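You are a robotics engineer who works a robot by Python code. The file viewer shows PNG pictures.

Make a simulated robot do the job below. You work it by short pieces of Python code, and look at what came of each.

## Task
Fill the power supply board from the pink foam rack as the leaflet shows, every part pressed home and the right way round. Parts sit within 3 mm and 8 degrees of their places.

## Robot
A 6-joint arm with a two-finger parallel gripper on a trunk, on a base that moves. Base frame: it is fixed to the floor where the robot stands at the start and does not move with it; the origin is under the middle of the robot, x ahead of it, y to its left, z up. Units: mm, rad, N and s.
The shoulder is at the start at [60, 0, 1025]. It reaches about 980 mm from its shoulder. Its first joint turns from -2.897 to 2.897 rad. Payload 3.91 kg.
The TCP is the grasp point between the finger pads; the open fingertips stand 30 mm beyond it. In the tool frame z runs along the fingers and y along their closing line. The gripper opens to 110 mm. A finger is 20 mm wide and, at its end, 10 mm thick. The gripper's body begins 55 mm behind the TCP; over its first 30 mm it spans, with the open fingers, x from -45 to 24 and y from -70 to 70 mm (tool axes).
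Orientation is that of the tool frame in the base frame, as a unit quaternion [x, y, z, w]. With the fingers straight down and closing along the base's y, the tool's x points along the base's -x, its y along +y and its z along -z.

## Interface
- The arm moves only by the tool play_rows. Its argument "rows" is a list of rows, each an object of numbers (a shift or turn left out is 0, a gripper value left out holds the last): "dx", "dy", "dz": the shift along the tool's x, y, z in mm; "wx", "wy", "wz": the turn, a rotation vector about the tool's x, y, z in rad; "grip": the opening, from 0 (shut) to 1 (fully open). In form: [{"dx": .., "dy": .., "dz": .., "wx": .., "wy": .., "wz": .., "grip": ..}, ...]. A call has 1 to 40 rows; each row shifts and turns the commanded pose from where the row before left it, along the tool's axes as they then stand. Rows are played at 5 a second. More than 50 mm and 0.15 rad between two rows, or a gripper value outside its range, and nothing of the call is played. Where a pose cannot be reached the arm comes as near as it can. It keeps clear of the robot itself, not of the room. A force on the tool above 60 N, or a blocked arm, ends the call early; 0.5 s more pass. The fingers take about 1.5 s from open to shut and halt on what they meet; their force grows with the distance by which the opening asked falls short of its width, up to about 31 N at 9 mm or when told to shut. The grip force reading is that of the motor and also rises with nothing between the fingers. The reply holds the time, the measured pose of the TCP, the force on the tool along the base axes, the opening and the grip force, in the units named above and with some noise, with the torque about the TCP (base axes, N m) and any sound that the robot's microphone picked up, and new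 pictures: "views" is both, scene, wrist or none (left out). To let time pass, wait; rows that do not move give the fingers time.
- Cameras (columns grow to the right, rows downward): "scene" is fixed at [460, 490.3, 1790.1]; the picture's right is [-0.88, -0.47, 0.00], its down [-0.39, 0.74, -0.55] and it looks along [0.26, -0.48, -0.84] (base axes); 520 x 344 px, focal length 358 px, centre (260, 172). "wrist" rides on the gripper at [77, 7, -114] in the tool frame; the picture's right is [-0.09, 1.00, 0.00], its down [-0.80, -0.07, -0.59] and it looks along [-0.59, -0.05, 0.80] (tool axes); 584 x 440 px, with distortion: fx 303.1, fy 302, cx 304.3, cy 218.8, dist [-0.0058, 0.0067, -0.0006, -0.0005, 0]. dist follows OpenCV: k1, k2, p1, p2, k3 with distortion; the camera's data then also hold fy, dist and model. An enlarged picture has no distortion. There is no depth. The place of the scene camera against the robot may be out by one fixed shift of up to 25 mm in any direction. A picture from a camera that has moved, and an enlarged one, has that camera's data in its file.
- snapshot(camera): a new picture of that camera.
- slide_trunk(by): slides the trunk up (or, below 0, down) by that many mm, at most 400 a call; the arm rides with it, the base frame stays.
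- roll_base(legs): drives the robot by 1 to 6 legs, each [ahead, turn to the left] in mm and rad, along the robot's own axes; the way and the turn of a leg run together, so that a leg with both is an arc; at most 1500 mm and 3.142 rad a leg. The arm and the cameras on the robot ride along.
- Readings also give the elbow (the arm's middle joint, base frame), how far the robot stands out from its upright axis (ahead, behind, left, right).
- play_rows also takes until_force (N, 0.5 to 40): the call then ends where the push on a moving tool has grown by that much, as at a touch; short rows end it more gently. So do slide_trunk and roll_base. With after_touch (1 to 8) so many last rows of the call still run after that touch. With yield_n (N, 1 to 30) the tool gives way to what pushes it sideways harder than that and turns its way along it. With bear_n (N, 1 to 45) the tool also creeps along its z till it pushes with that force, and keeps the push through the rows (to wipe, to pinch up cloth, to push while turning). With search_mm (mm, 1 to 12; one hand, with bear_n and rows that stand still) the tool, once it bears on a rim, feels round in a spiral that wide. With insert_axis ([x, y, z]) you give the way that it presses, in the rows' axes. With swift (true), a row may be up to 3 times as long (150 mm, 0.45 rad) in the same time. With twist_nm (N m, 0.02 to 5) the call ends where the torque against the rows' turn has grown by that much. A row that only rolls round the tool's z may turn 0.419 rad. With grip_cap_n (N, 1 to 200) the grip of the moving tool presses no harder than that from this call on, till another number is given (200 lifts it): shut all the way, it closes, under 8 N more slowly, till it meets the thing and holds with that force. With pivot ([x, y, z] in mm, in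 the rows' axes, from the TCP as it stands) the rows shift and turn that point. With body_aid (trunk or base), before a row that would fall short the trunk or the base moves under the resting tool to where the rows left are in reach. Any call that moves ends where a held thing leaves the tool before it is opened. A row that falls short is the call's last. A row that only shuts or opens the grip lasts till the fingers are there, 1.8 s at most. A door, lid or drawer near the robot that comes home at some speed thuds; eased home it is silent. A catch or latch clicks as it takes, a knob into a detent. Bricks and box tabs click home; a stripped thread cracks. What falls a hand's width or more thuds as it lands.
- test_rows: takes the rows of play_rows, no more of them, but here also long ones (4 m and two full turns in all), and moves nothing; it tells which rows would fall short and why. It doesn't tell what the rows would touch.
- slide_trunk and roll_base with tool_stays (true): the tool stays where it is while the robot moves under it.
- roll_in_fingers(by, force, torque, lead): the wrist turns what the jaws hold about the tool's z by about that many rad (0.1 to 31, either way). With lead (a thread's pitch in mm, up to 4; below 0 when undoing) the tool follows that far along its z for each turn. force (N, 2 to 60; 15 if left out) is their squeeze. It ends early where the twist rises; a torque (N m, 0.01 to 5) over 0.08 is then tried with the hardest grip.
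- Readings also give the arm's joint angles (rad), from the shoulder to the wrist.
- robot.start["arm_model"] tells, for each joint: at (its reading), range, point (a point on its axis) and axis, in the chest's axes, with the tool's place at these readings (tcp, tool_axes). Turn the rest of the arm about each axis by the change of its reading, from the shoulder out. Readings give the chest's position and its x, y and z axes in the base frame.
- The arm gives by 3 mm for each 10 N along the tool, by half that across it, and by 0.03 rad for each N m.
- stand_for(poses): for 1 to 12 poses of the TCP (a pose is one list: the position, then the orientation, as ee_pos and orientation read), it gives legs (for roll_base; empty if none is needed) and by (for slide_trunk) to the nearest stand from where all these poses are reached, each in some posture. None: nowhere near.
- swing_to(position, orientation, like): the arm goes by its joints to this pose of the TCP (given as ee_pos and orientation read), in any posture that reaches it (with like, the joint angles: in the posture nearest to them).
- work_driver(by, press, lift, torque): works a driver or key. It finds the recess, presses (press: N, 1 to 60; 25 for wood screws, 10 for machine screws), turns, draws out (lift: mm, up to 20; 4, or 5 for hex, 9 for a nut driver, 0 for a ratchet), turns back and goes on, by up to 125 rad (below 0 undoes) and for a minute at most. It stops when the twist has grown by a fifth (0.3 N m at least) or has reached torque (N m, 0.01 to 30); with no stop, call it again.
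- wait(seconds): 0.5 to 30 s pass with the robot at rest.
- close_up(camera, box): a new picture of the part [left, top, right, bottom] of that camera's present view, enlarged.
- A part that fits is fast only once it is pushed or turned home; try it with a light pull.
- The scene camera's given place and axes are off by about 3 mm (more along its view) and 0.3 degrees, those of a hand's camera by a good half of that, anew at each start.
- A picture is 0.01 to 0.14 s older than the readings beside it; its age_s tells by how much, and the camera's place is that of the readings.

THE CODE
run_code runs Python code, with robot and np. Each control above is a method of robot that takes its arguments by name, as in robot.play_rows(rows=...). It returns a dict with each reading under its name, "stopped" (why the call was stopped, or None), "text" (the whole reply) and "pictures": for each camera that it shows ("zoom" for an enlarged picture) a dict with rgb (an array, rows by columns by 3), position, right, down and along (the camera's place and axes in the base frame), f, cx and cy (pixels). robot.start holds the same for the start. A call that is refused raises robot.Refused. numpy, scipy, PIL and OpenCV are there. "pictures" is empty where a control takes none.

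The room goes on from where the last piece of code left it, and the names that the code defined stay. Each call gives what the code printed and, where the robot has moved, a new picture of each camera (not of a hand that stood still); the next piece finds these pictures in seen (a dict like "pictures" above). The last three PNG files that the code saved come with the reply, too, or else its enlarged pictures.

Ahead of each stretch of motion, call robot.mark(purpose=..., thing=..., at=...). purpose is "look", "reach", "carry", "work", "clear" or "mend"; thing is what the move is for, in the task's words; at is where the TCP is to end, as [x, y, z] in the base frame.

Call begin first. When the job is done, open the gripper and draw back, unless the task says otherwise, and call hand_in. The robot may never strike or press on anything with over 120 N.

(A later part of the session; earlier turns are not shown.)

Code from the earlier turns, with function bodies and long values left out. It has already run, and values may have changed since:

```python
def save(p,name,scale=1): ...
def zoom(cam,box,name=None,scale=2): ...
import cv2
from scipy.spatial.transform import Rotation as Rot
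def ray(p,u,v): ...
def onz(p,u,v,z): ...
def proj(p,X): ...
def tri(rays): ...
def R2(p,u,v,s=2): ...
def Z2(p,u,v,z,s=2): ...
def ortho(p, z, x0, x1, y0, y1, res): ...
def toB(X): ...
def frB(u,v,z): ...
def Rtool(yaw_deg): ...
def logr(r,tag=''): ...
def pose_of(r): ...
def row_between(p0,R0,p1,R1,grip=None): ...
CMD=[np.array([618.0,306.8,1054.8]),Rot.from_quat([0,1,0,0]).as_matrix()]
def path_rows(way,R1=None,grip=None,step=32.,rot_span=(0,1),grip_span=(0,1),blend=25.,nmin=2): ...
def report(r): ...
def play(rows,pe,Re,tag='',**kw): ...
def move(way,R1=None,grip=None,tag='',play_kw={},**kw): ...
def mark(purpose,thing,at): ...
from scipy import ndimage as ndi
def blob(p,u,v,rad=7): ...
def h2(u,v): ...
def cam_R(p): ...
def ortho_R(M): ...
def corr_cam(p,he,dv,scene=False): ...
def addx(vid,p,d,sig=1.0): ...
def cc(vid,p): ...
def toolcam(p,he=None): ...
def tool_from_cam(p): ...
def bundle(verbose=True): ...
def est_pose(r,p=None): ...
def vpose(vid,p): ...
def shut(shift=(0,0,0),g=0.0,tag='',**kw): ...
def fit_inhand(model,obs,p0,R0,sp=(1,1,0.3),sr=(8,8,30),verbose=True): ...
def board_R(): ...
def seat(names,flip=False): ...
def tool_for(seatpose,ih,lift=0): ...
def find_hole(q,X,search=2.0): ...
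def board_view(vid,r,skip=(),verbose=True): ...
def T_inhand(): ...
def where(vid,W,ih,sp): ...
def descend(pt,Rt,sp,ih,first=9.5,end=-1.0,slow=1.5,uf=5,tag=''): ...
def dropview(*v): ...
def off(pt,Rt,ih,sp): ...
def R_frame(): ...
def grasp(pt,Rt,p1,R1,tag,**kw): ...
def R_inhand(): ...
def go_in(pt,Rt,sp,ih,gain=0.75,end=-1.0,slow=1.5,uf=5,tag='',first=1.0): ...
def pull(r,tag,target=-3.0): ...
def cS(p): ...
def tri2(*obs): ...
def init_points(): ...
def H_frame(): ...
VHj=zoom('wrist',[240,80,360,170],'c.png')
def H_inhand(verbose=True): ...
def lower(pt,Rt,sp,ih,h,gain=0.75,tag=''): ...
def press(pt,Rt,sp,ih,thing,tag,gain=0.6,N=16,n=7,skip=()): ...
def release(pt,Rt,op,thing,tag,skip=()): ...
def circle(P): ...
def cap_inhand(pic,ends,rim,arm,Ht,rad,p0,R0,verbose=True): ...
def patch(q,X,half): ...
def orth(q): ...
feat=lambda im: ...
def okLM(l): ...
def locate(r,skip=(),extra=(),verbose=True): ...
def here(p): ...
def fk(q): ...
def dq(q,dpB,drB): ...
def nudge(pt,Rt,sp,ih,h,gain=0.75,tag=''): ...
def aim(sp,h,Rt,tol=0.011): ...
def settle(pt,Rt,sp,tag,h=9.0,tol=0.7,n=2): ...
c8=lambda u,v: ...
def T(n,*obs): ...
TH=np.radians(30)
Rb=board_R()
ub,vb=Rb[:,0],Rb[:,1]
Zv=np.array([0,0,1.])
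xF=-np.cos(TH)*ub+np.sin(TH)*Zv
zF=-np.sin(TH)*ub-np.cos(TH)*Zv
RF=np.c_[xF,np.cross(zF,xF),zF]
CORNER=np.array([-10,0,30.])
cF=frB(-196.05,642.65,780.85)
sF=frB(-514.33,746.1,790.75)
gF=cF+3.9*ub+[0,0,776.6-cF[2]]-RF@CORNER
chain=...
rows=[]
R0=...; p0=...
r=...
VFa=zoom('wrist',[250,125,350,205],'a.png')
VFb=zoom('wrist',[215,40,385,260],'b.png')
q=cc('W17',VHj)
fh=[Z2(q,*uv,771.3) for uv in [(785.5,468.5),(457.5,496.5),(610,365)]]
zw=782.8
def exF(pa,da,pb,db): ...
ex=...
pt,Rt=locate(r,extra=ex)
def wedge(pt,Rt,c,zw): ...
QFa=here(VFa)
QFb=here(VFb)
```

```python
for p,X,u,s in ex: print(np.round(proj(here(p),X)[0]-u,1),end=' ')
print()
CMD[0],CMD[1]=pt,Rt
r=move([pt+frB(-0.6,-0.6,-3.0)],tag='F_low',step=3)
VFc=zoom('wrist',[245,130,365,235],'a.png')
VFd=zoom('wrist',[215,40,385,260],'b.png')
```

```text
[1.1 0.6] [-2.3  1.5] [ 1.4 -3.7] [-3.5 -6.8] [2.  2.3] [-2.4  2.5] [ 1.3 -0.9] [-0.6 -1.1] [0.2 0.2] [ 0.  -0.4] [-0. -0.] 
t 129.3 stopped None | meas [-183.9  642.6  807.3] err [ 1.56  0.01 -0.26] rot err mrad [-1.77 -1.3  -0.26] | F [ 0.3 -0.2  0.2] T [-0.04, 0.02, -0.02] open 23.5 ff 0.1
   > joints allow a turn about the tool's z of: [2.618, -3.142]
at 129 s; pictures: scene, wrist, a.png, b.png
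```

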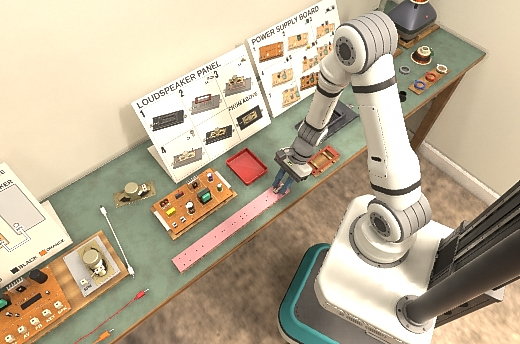

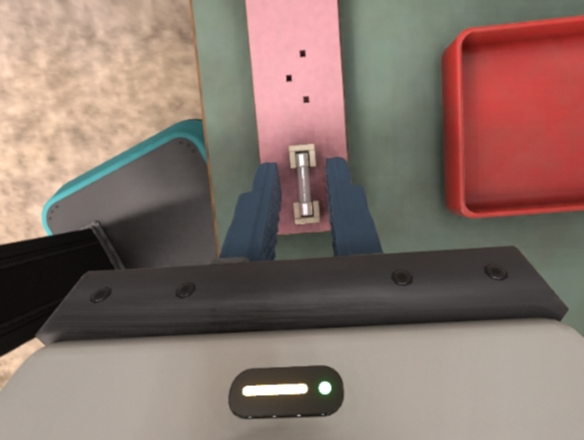

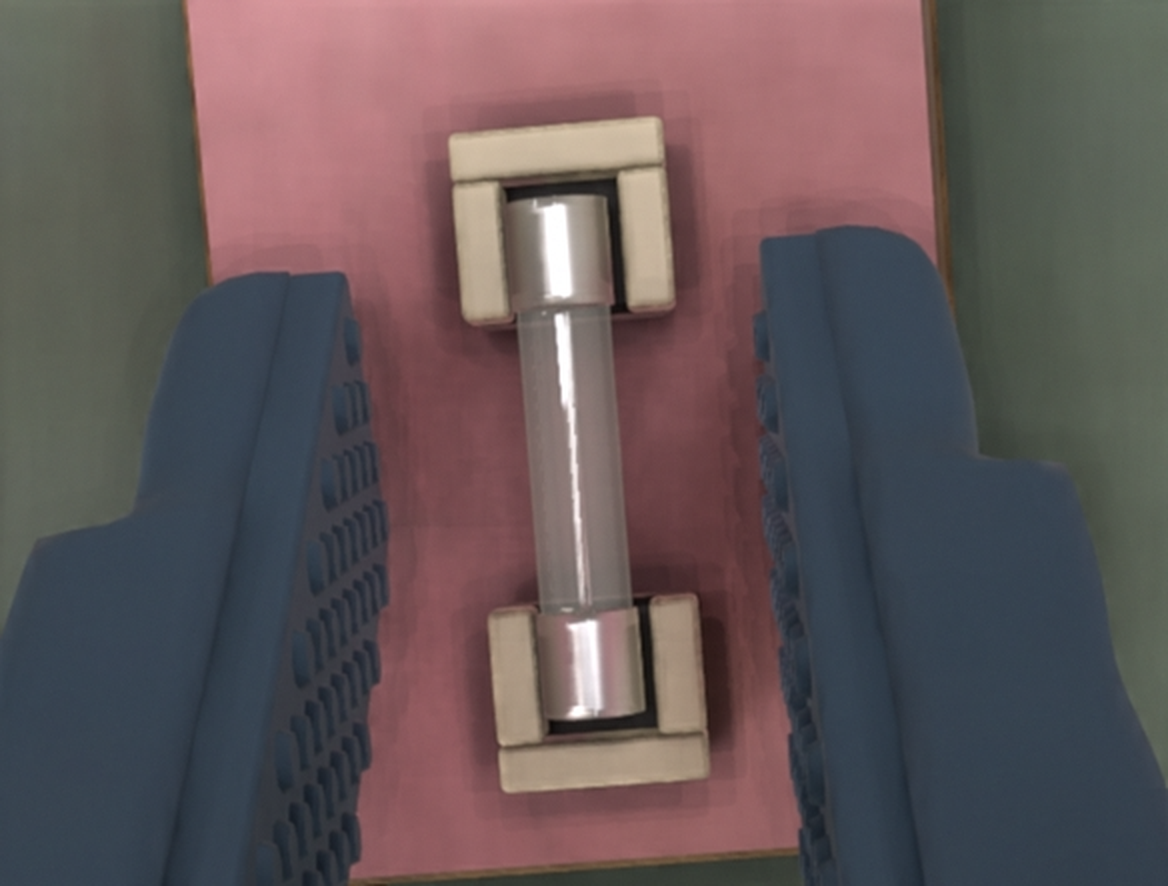

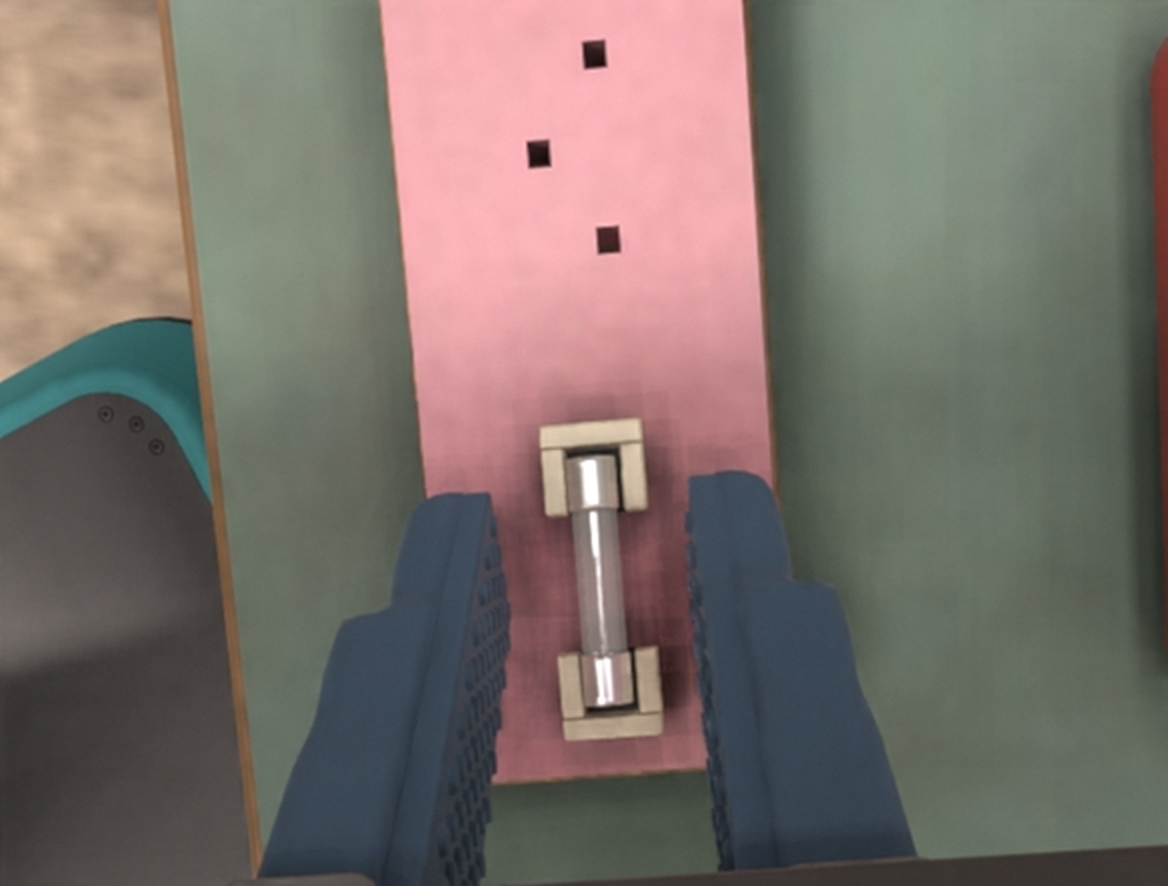

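```python
def exF(pa,da,pb,db):
    Wp=dict(LON=(-216.45,636.1),LOF=(-216.45,649.2),LIN=(-204.95,636.1),LIF=(-204.95,649.2),RIN=(-187.05,636.1),RIF=(-187.05,649.15),RON=(-175.55,636.1),ROF=(-175.55,649.1))
    out=[]
    for p,d in((pa,da),(pb,db)):
        for k,uv in d.items(): out.append((p,fh[int(k[1])] if k[0]=='f' else frB(*Wp[k],zw),np.array(h2(*uv)),0.6 if k[0]=='f' else 1.2))
    return out
ex=exF(VFc,dict(LON=(447,134),LOF=(663,115),LIN=(463,322),LIF=(677,308),RIN=(487,611),RIF=(698,594),RON=(501,794),ROF=(711,778)),VFd,dict(f0=(594.5,54),f1=(608.5,240),f2=(538.5,153.5)))
pt,Rt=locate(r,extra=ex); print(toB(pt),toB(Rot.from_matrix(Rt@RF.T).as_rotvec())*1000)
for p,X,u,s in ex: print(np.round(proj(here(p),X)[0]-u,1),end=' ')
print(); wedge(pt,Rt,frB(-196.0,642.65,780.85),zw)
QFc=here(VFc)
fF=dict(a=(506,203),b=(607,194),c=(513,313),d=(612,305),e=(539,617),f=(637,608),g=(548,720),h=(645,712))
PF={k:Z2(QFc,*uv,780.85) for k,uv in fF.items()}; print({k:toB(v)[:2].round(2).tolist() for k,v in PF.items()})
cF=np.mean(list(PF.values()),0); print(toB(cF), 'in tool',Rt.T@(cF-pt))
```

```text
marks 11 median err (sigmas) 0.71 fix [-0.68  0.03 -0.45  0.92  2.17  0.6 ]
[-184.88  641.76  807.74] [ 5.95  4.6  -3.44]
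[1. 1.] [-1.   1.3] [0.9 1.1] [-1.  -0.7] [0.9 0.2] [-1.   0.6] [ 1.4 -0.8] [-1.1 -0.4] [-0.  -0.2] [-0.1 -0.6] [-0.  -0.3] 
corner [ 4.64 -0.68 -4.06] z 776.79 depth 6.01 clear left 3.53 right 1.05
{'a': [-212.32, 639.16], 'b': [-212.34, 645.5], 'c': [-205.52, 639.03], 'd': [-205.5, 645.27], 'e': [-186.35, 639.11], 'f': [-186.44, 645.37], 'g': [-179.74, 639.15], 'h': [-179.79, 645.37]}
[-196.    642.24  780.85] in tool [-3.95  0.27 28.83]
at 129 s; pictures: none, as the robot has not moved
```

```python
CMD[0],CMD[1]=pt,Rt
r=move([pt+frB(-0.9,0.3,-0.2)],tag='F_low2',step=3)
VFe=zoom('wrist',[245,130,365,235],'a.png')
def shift_px(pa,pb,box):
    a=np.asarray(pa['rgb']).astype('float32').mean(2); b=np.asarray(pb['rgb']).astype('float32').mean(2)
    l,t,rr,bb=[int(x/2) for x in box]; m=24
    S=cv2.matchTemplate(b[t-m:bb+m,l-m:rr+m],a[t:bb,l:rr],cv2.TM_CCOEFF_NORMED); j=np.unravel_index(S.argmax(),S.shape)
    sub=lambda a,b,c:0.5*(a-c)/(a-2*b+c)
    return 2*np.array([j[1]+sub(S[j[0],j[1]-1],S[j],S[j[0],j[1]+1])-m,j[0]+sub(S[j[0]-1,j[1]],S[j],S[j[0]+1,j[1]])-m]),S[j]
sL,c1=shift_px(VFc,VFe,(440,105,690,335)); sR,c2=shift_px(VFc,VFe,(478,585,720,800)); print(sL,c1,sR,c2)
base=dict(LON=(447,134),LOF=(663,115),LIN=(463,322),LIF=(677,308),RIN=(487,611),RIF=(698,594),RON=(501,794),ROF=(711,778))
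ex=exF(VFe,{k:tuple(np.array(v)+(sL if k[0]=='L' else sR)) for k,v in base.items()},VFe,{})
pt,Rt=locate(r,extra=ex); print(toB(pt),toB(Rot.from_matrix(Rt@RF.T).as_rotvec())*1000)
wedge(pt,Rt,frB(-196.0,642.65,780.85),zw); print('fuse in tool',Rt.T@(cF-pt))
```

```text
t 130.0 stopped None | meas [-186.71  641.57  806.9 ] err [-0.93 -0.49 -0.64] rot err mrad [ 1.5  -0.06 -0.68] | F [-0.05 -0.13  0.5 ] T [0.0, -0.02, 0.0] open 23.5 ff 0.0
   > joints allow a turn about the tool's z of: [2.618, -3.142]
[ 0.43 25.29] 0.99350035 [ 0.36 24.79] 0.98963416
marks 8 median err (sigmas) 0.47 fix [-0.57 -0.55 -0.36 -1.01  0.38  0.89]
[-186.39  641.77  806.81] [ 7.26  4.77 -4.52]
corner [ 3.12 -0.61 -4.99] z 775.86 depth 6.94 clear left 0.44 right 2.03
fuse in tool [-4.79  0.22 27.27]
at 130 s; pictures: scene, wrist, a.png
```

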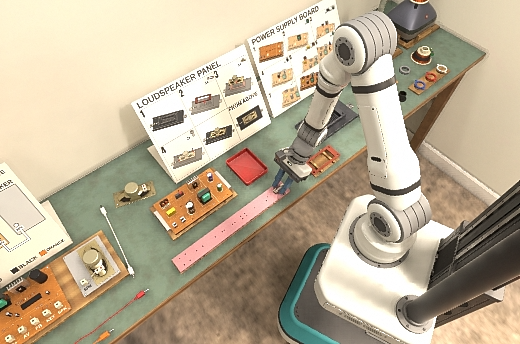

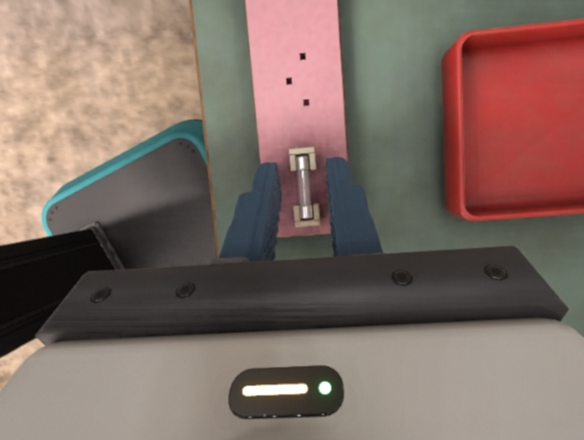

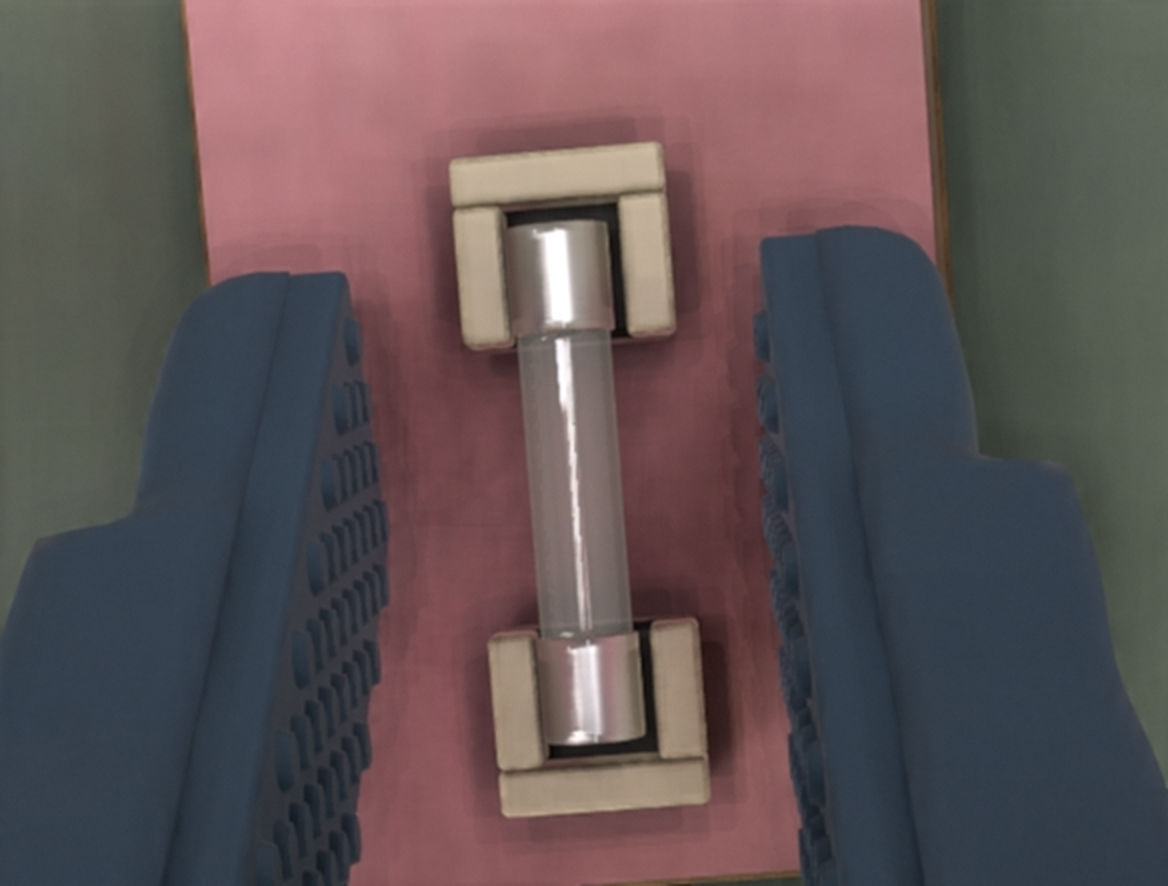

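```python
VFf=zoom('wrist',[215,40,385,260])
VFg=zoom('wrist',[250,40,350,115],'a.png')
def sq_centre(p,uv,rad=16):
    g=np.asarray(p['rgb']).astype(float)[...,0]; iu,iv=int(uv[0]),int(uv[1]); w=g[iv-rad:iv+rad+1,iu-rad:iu+rad+1]
    bg=np.median(np.r_[w[0],w[-1],w[:,0],w[:,-1]]); wt=np.clip((bg-w-0.15*bg)/(0.25*bg),0,1); cy,cx=ndi.center_of_mass(wt); return np.array([iu-rad+cx,iv-rad+cy])
q=cc('W17',VHj); fh=[onz(q,*sq_centre(VHj,np.array(uv)/2,20),771.3) for uv in [(785.5,468.5),(457.5,496.5),(610,365)]]
ex2=ex+[(VFg,X,sq_centre(VFg,proj(here(VFg),X)[0],28),0.7) for X in fh]
pt,Rt=locate(r,extra=ex2); print(toB(pt),toB(Rot.from_matrix(Rt@RF.T).as_rotvec())*1000)
for p,X,u,s in ex2: print(np.round(proj(here(p),X)[0]-u,1),end=' ')
print();wedge(pt,Rt,frB(-196.0,642.65,780.85),zw); print('fuse in tool',Rt.T@(cF-pt))
```

```text
marks 11 median err (sigmas) 0.46 fix [-0.58 -0.58  0.42 -0.13  0.32  2.29]
[-186.46  641.75  807.59] [ 6.98  5.62 -3.13]
[1.7 1.4] [-0.3  1.8] [1.6 1.4] [-0.3 -0.3] [1.5 0.5] [-0.4  1.1] [ 2.1 -0.6] [-0.5 -0.1] [-0.2 -0.1] [-0.4 -0.5] [-0.1 -0.3] 
corner [ 3.03 -0.65 -4.21] z 776.64 depth 6.16 clear left 1.7 right 2.57
fuse in tool [-5.26  0.26 27.9 ]
at 130 s; pictures: a.png
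```

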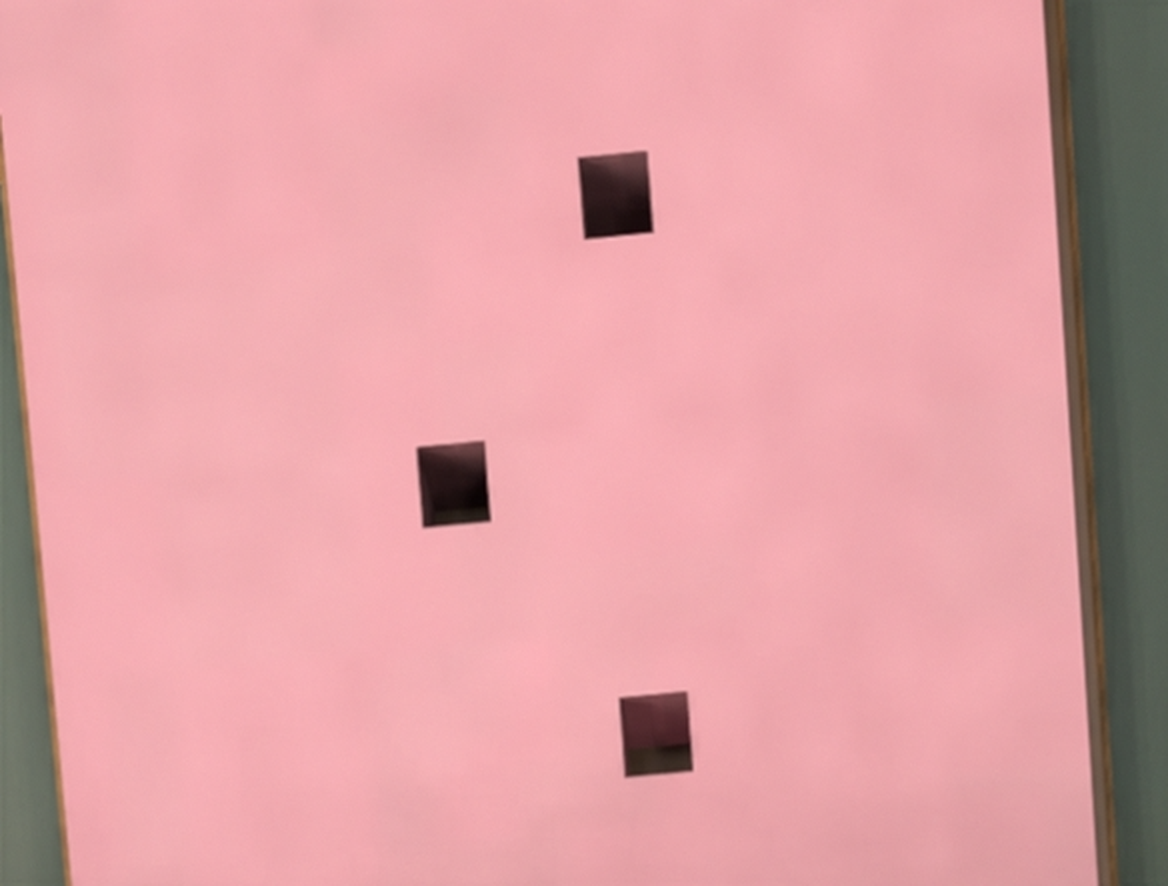

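```python
CMD[0],CMD[1]=pt,Rt; ptF,RtF=pt,Rt
r=shut(tag='F_shut',grip_cap_n=22)
VFh=zoom('wrist',[245,130,365,235],'a.png')
if 3.5<r['opening']<7.5:
    mark('carry','fuse',gF+sF-cF)
    r=move([CMD[0]+[0,0,26]],tag='F_lift',step=11); rlift=r
    VFi=zoom('wrist',[245,130,365,235],'b.png')
    VFs=zoom('scene',[262,170,304,198],'c.png')
```

```text
t 131.4 stopped None | meas [-186.17  641.57  808.9 ] err [ 0.28 -0.18  1.31] rot err mrad [ 0.48 -1.08 -0.99] | F [ 0.58 -0.09 -0.1 ] T [-0.02, 0.0, -0.02] open 5.2 ff 18.7
   > mean force: [0.12, 0.01, 0.26]
   > joints allow a turn about the tool's z of: [2.618, -3.142]
t 132.5 stopped None | meas [-186.48  642.31  833.5 ] err [-0.02  0.56 -0.09] rot err mrad [-2.2  -1.6  -0.27] | F [ 0.3  -0.74  0.8 ] T [-0.02, 0.01, 0.01] open 5.2 ff 18.9
   > joints allow a turn about the tool's z of: [2.618, -3.316]
at 133 s; pictures: scene, wrist, a.png, b.png, c.png
```

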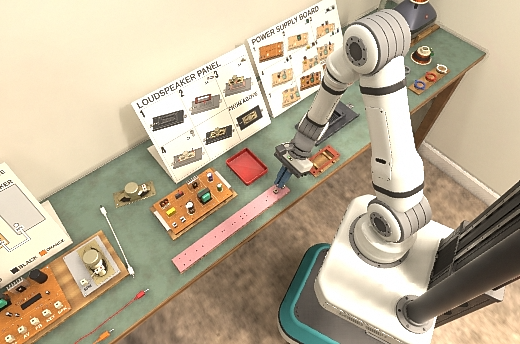

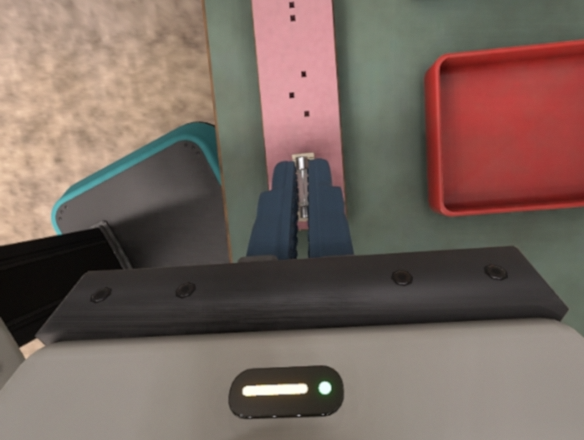

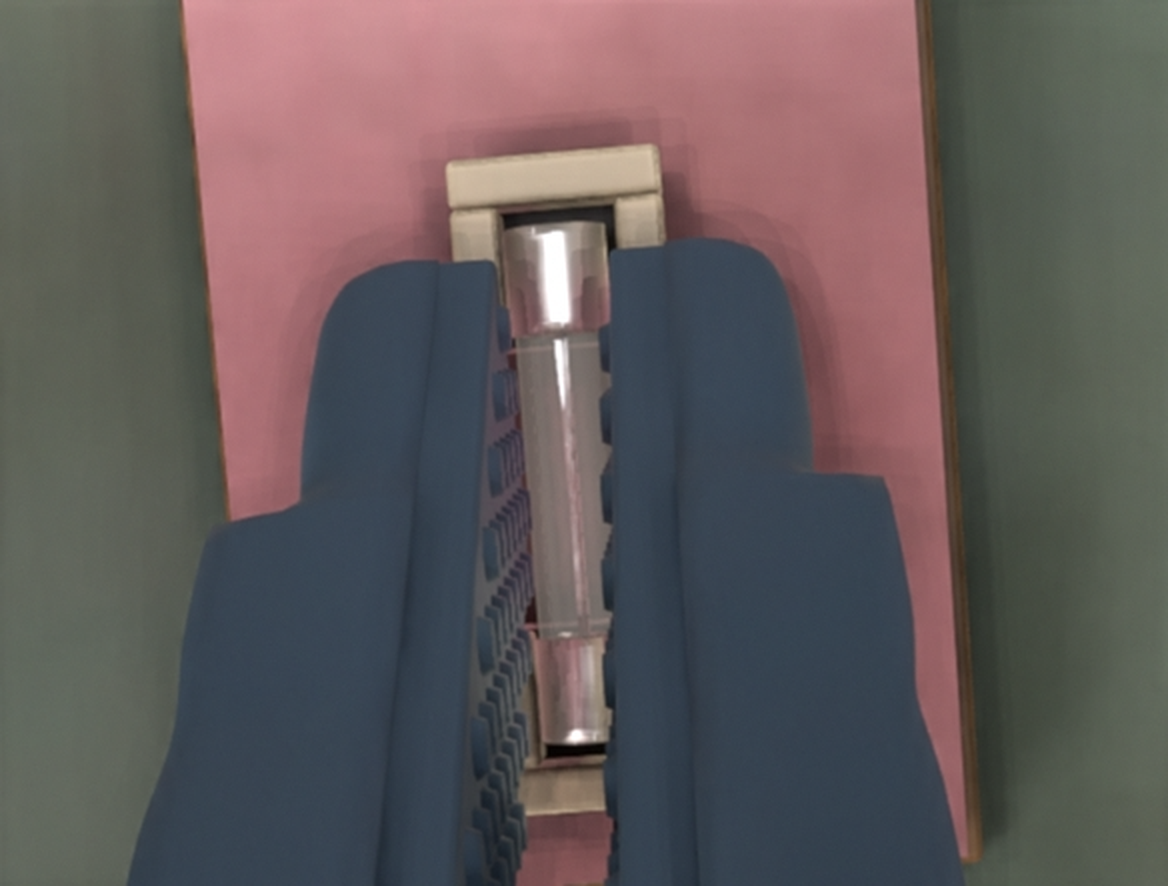

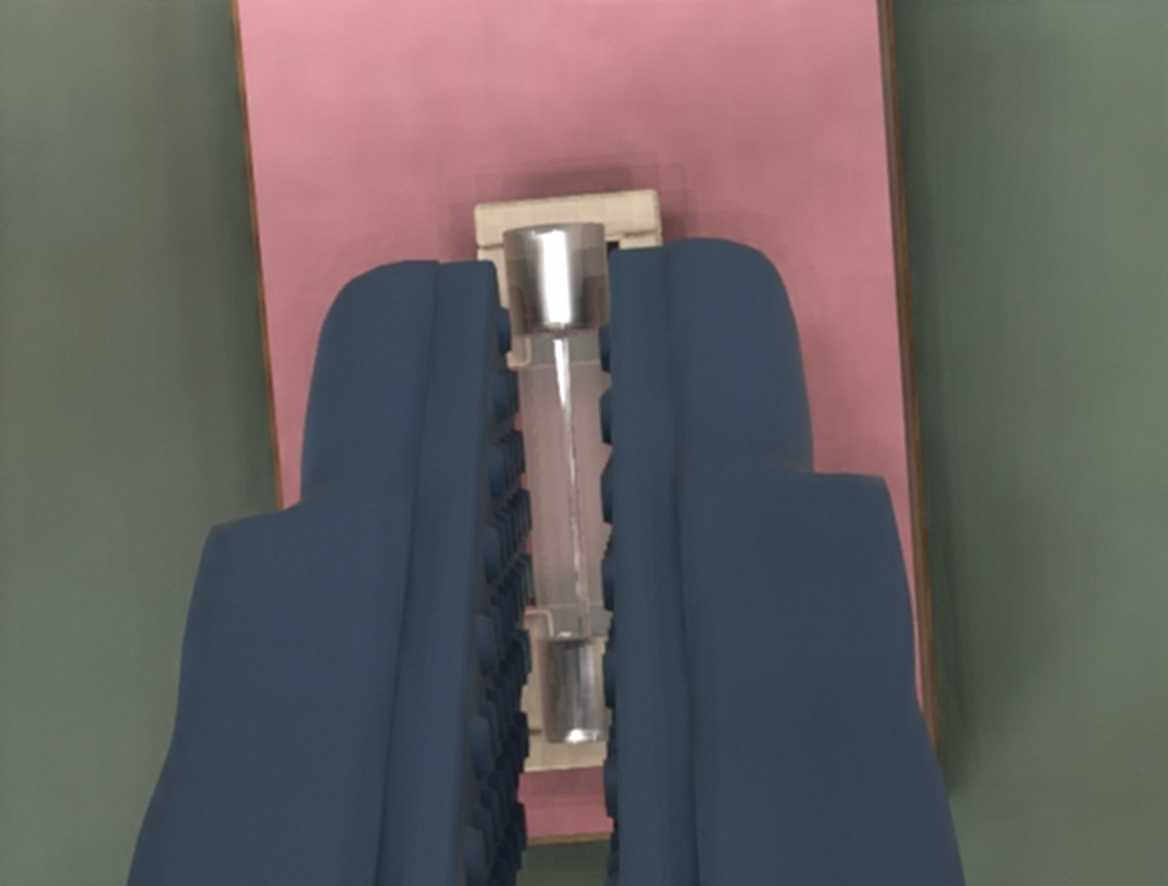

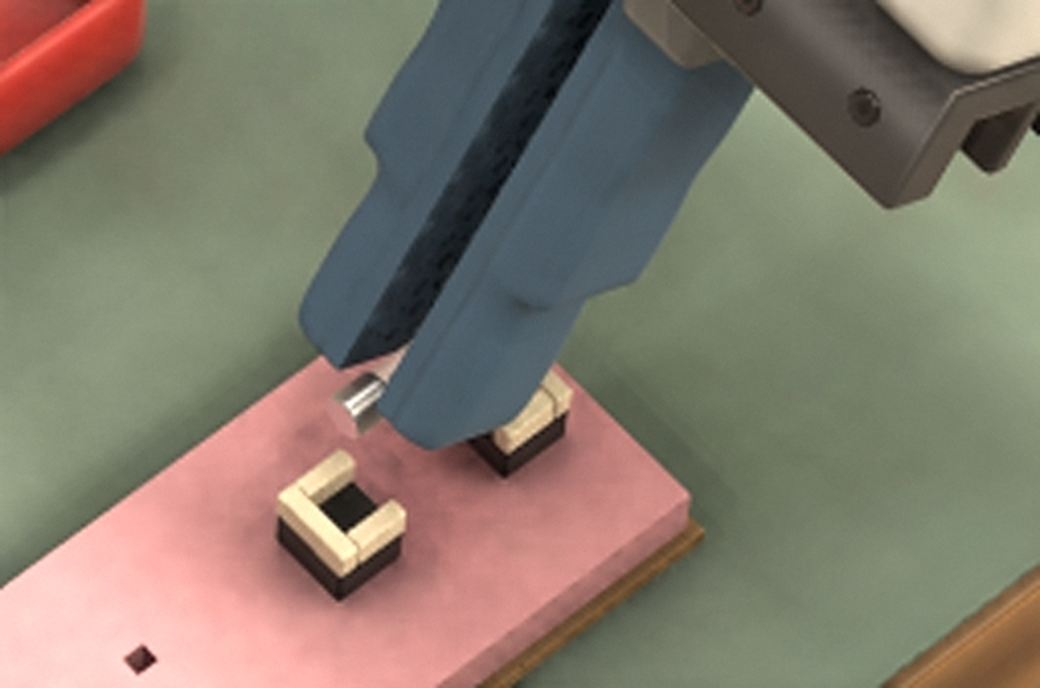

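```python
mF={k:Rb.T@(v-cF) for k,v in PF.items()}
pF=ptF+[0,0,1.2]
IH=fit_inhand(mF,[(VFi,'a',(503,231)),(VFi,'b',(605,222)),(VFi,'c',(510,340)),(VFi,'g',(549,745))],RtF.T@(cF-pF),RtF.T@Rb,sp=(0.6,0.6,0.6),sr=(5,10,10)); print(IH[0])
spF=(sF,Rb)
pt,Rt=est_pose(rlift,VFi); CMD[0],CMD[1]=pt,Rt
pg,Rg=aim(spF,10,Rt,tol=0.016); print(toB(pg))
mark('carry','fuse',pg-[0,0,10])
a1=pt*0.86+pg*0.14; a1[2]=872
r=move([a1,np.r_[pg[:2],872],pg],Rg,tag='F_hover',step=27,blend=24)
pt,Rt=locate(r); off(pt,Rt,IH,spF)
VFj=zoom('wrist',[245,130,365,235],'a.png'); QFj=here(VFj)
VFk=zoom('scene',[155,190,200,235],'b.png')
```

```text
in-hand change [ 0.17 -0.23 -0.35  1.22  0.8  -6.72] res [ 0.3  0.1 -0.5 -0.2  0.6  0.2 -0.3 -0.2]
[-5.69  0.03 28.58]
turn needed mrad [-1.27 -0.27 -5.43]
[-504.83  745.85  828.3 ]
t 136.6 stopped None | meas [-505.71  744.75  829.4 ] err [-0.88 -1.1   1.1 ] rot err mrad [-1.13 -1.12  0.72] | F [ 0.09  0.04 -0.1 ] T [0.0, 0.01, 0.06] open 5.2 ff 18.9
   > joints allow a turn about the tool's z of: [1.745, -4.189]
marks 17 median err (sigmas) 0.23 fix [ 0.07 -0.36  0.11 -0.62  2.26  1.42]
part vs seat [-1.51 -0.95 10.38] rot mrad [1.9  0.61 6.28] | tool [-506.32  744.89  828.68] vs cmd [-1.5  -0.96  0.38] [0.63 0.34 0.85]
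at 137 s; pictures: scene, wrist, a.png, b.png
```

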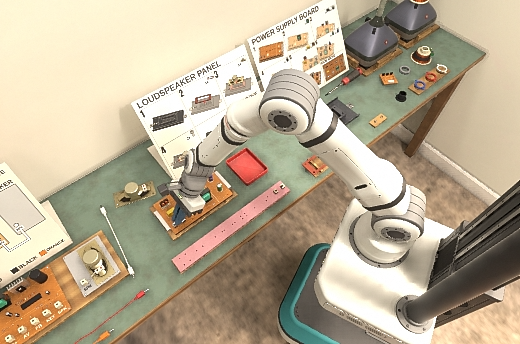

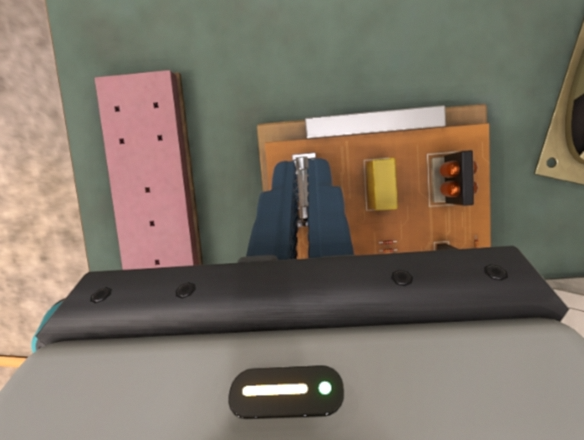

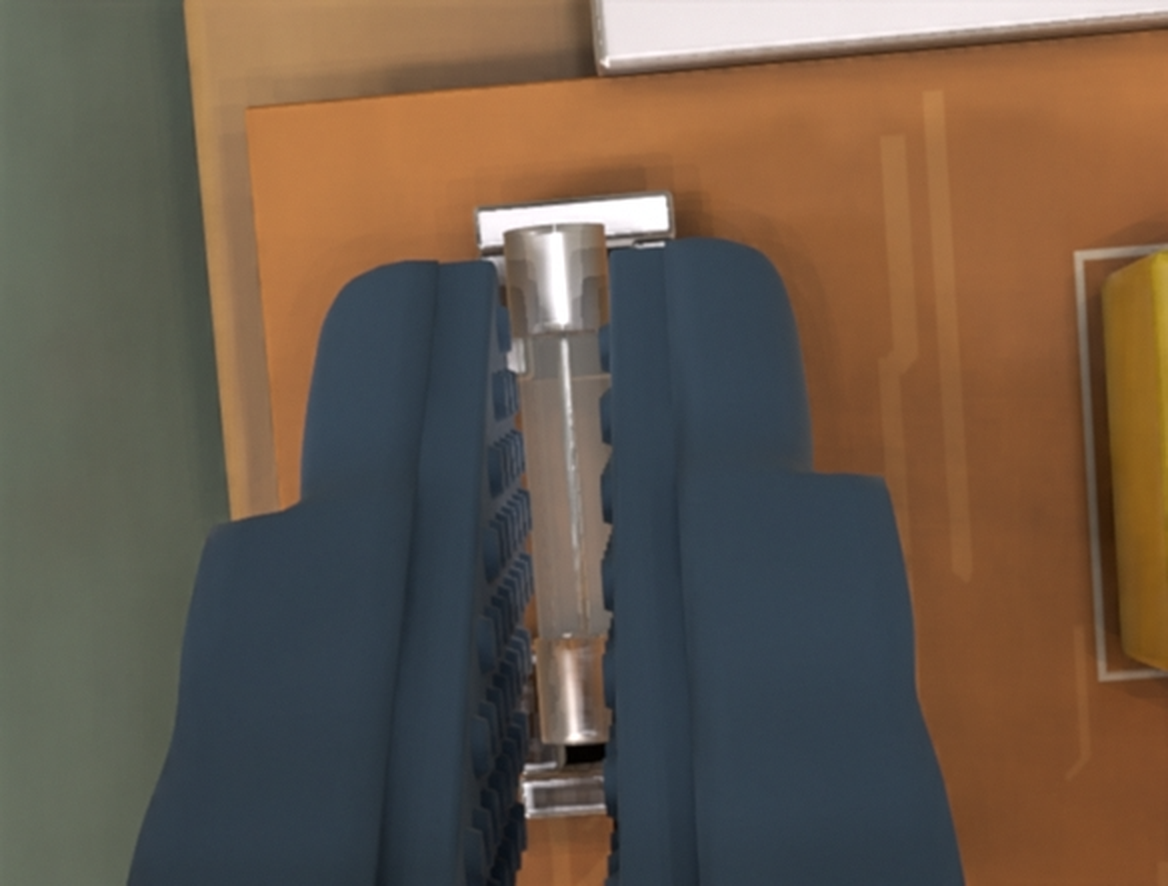

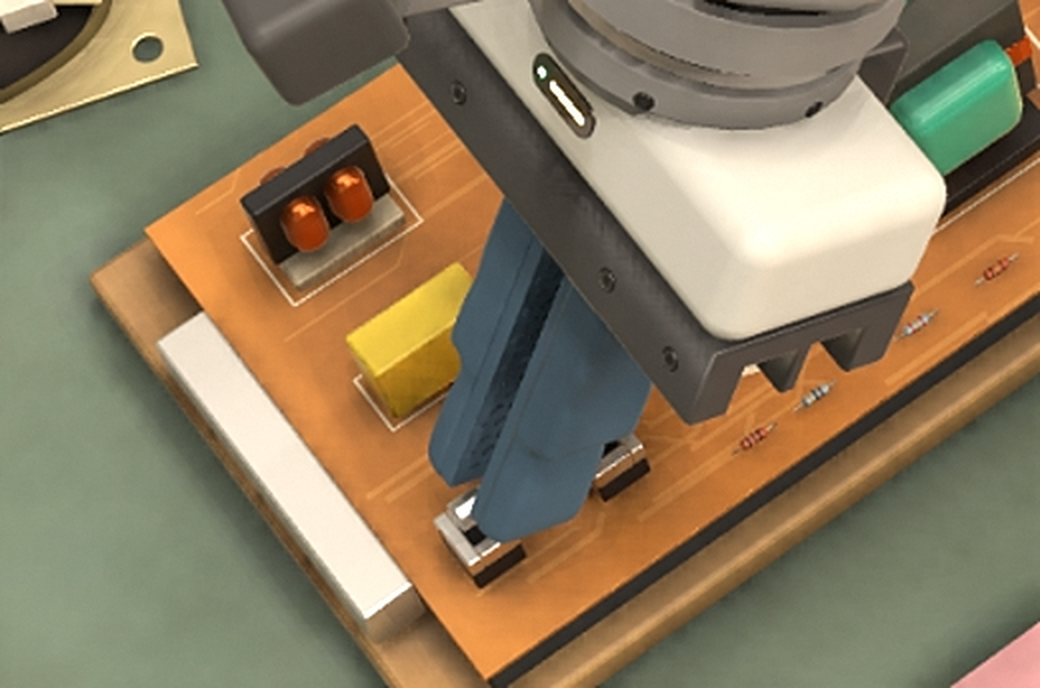

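```python
cl=[toB(Z2(QFj,*uv,792.6)) for uv in [(474,207),(672,190),(560,817.5)]]; print(cl)
sF=frB(((cl[0][0]+cl[1][0])/2+cl[2][0])/2,(cl[0][1]+cl[1][1])/2,790.75); print(toB(sF)); spF=(sF,Rb)
off(pt,Rt,IH,spF)
r=nudge(pt,Rt,spF,IH,6.8,gain=0.65,tag='F_low3')
pt,Rt=locate(r); off(pt,Rt,IH,spF)
e=toB(pt+Rt@IH[0]-sF)
if np.abs(e[:2]).max()>0.55:
    r=nudge(pt,Rt,spF,IH,min(e[2],6.4),gain=0.7,tag='F_low4')
    pt,Rt=locate(r); off(pt,Rt,IH,spF)
VFl=zoom('wrist',[245,130,365,235],'a.png')
```

```text
[array([-534.7 ,  739.62,  792.6 ]), array([-534.71,  752.75,  792.6 ]), array([-493.68,  742.03,  792.6 ])]
[-514.19  746.19  790.75]
part vs seat [-1.64 -1.04 10.38] rot mrad [1.9  0.61 6.28] | tool [-506.32  744.89  828.68] vs cmd [-1.5  -0.96  0.38] [0.63 0.34 0.85]
t 137.3 stopped None | meas [-506.81  746.68  822.9 ] err [-1.56  1.11 -2.2 ] rot err mrad [-1.76 -1.46 -0.13] | F [-0.22  0.02  0.4 ] T [0.01, 0.03, -0.02] open 5.2 ff 18.8
   > joints allow a turn about the tool's z of: [1.745, -4.014]
marks 15 median err (sigmas) 0.26 fix [-0.69  0.18  0.76 -1.11  2.36  1.5 ]
part vs seat [-1.11  0.07  6.14] rot mrad [0.58 0.33 5.67] | tool [-505.8   746.03  824.44] vs cmd [-0.54  0.46 -0.66] [-1.32 -0.28 -0.61]
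t 137.8 stopped None | meas [-505.23  745.71  825.3 ] err [-0.21 -0.28  0.86] rot err mrad [1.37 0.56 2.88] | F [-0.34  0.3  -0.3 ] T [0.0, 0.0, 0.0] open 5.2 ff 19.3
   > joints allow a turn about the tool's z of: [1.745, -4.014]
marks 16 median err (sigmas) 0.2 fix [ 0.33 -0.7   0.87 -0.47  0.19  0.89]
part vs seat [-0.36 -0.58  5.94] rot mrad [1.66 1.04 6.86] | tool [-505.03  745.37  824.24] vs cmd [-0.01 -0.62 -0.2 ] [1.08 0.72 1.19]
at 138 s; pictures: scene, wrist, a.png
```

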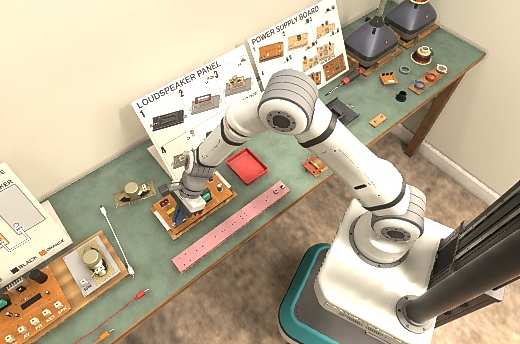

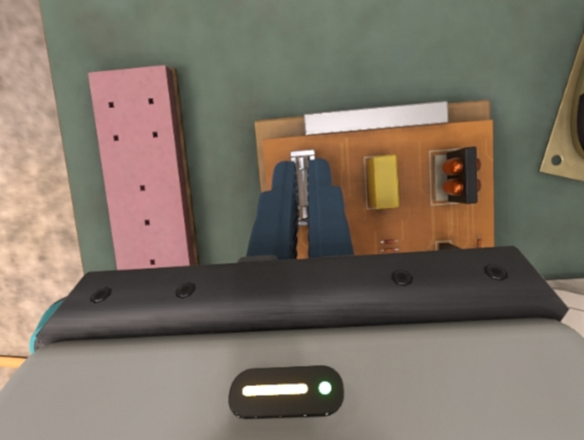

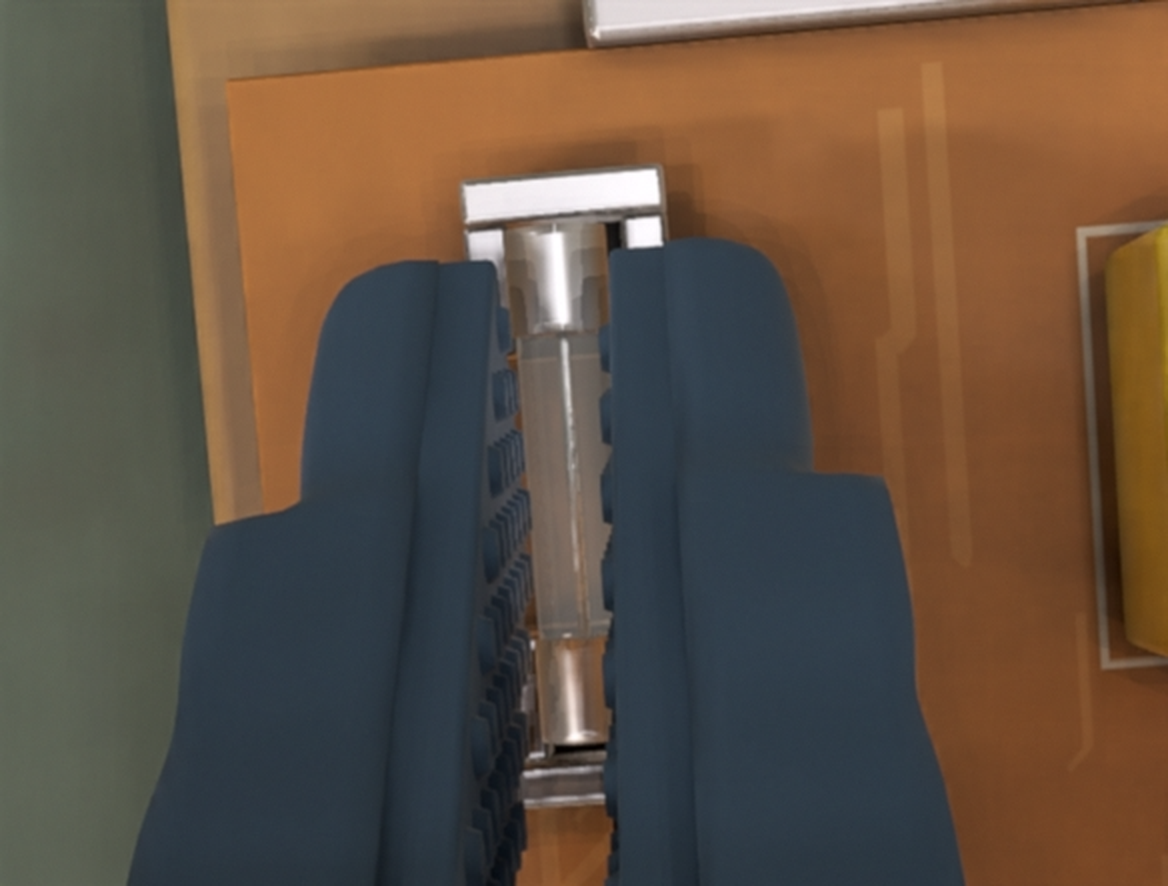

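```python
CMD[0],CMD[1]=pt,Rt
mark('work','fuse',sF-Rt@IH[0])
lat=frB(0.2,0.35,0); d=Rt.T@lat; ax=Rt.T@np.array([0,0,-1.])
rows=[dict(dx=float(d[0]),dy=float(d[1]),dz=float(d[2]))]+[dict(dz=0.0)]*7
try:
    r=play(rows,pt+lat,Rt,'F_press',bear_n=13,insert_axis=[float(a) for a in ax])
    pt,Rt=locate(r); off(pt,Rt,IH,spF); wedge(pt,Rt,sF,792.7)
    VFm=zoom('wrist',[245,130,365,235],'a.png'); VFn=zoom('scene',[158,208,188,232],'b.png')
except robot.Refused as e: print('refused',e)
```

```text
t 139.6 stopped None | meas [-503.86  746.05  817.6 ] err [ 0.97  0.33 -6.64] rot err mrad [ 3.23  9.52 -2.51] | F [-0.53  1.84 12.8 ] T [0.11, -0.06, 0.06] open 5.2 ff 18.9
   > mean force: [1.25, -0.33, 9.59]
   > joints allow a turn about the tool's z of: [1.92, -4.014]
   > heard: snap
marks 16 median err (sigmas) 0.21 fix [-1.02 -0.16  0.73 -0.28  1.79  1.08]
part vs seat [-0.16 -0.04 -0.59] rot mrad [ 5.33 10.73  4.94] | tool [-504.56  745.79  817.61] vs cmd [ 0.27  0.07 -6.63] [ 3.64  9.71 -1.92]
corner [ 2.81 -0.05 -4.02] z 786.73 depth 5.97 clear left 2.03 right 2.82
at 140 s; pictures: scene, wrist, a.png, b.png
```

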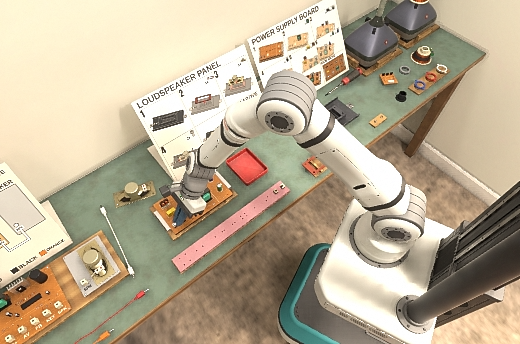

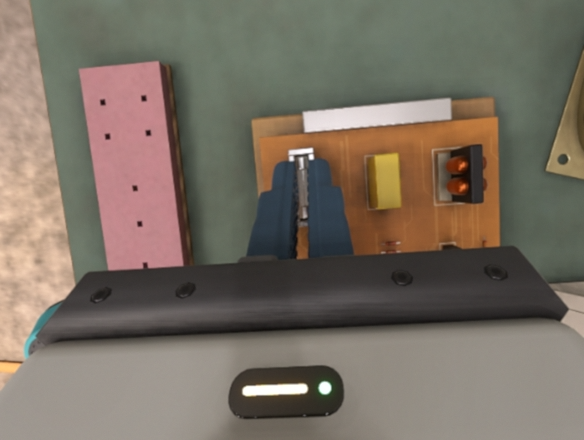

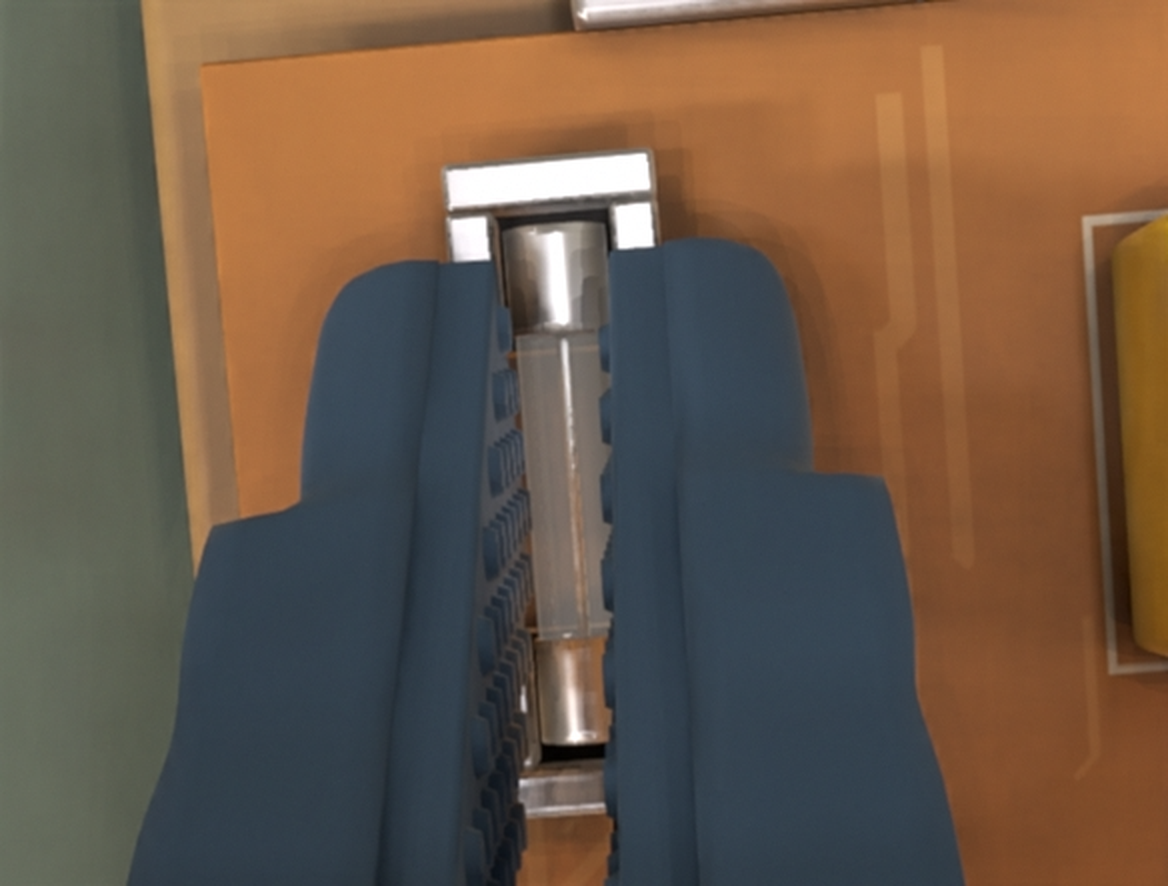

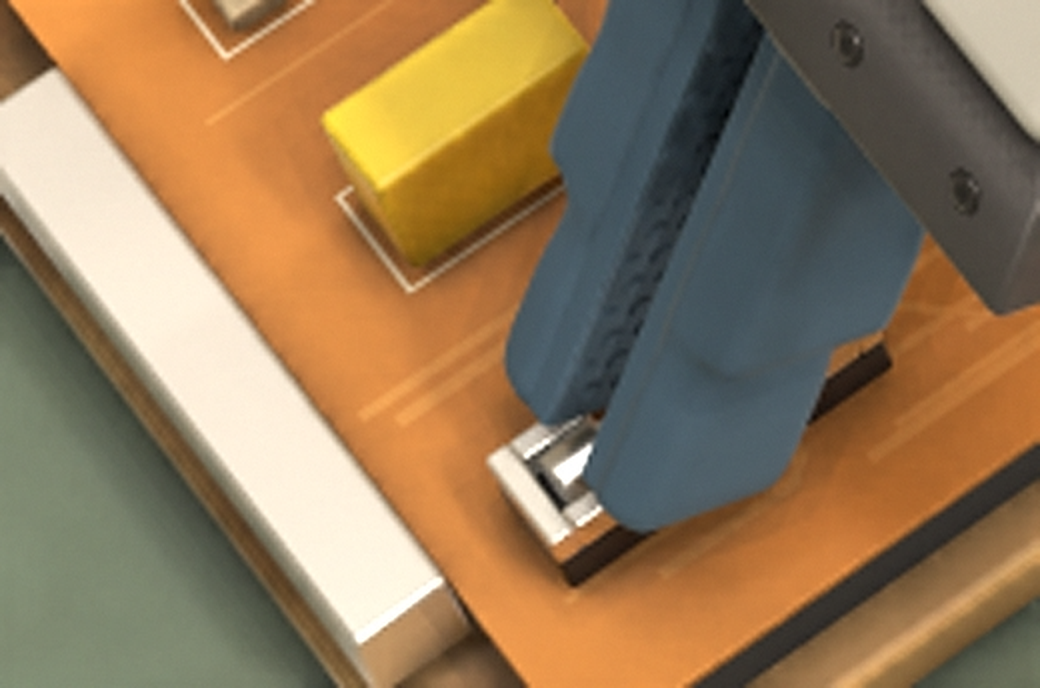

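```python
CMD[0],CMD[1]=pt,Rt
Ft=Rt.T@(np.array(r['contact_force'])*[0.5,0.5,1]+[0,0,2.8]); dd=Ft/np.array([4.4,4.4,2.15]); print(dd)
rows=[dict(dx=float(dd[0]*k),dy=float(dd[1]*k),dz=float(dd[2]*k)) for k in(0.55,0.35,0.1)]+[dict(dz=0.0)]*3
r=play(rows,pt,Rt,'F_pull')
pt,Rt=locate(r); off(pt,Rt,IH,spF)
VFo=zoom('wrist',[245,130,365,235],'a.png')
```

```text
[ 1.87  0.24 -6.16]
t 140.9 stopped None | meas [-503.41  746.01  817.9 ] err [1.15 0.23 0.29] rot err mrad [-3.   -8.4   0.64] | F [-3.29  2.76 -2.2 ] T [0.07, -0.09, -0.01] open 5.2 ff 19.2
   > mean force: [4.22, 3.38, -1.93]
   > joints allow a turn about the tool's z of: [1.92, -4.014]
marks 15 median err (sigmas) 0.19 fix [-0.28  0.09  0.62 -0.25  1.86 -0.08]
part vs seat [ 0.46 -0.07 -0.31] rot mrad [3.12 3.24 5.94] | tool [-504.15  745.82  817.96] vs cmd [0.42 0.03 0.36] [-2.19 -7.51  1.  ]
at 141 s; pictures: scene, wrist, a.png
```

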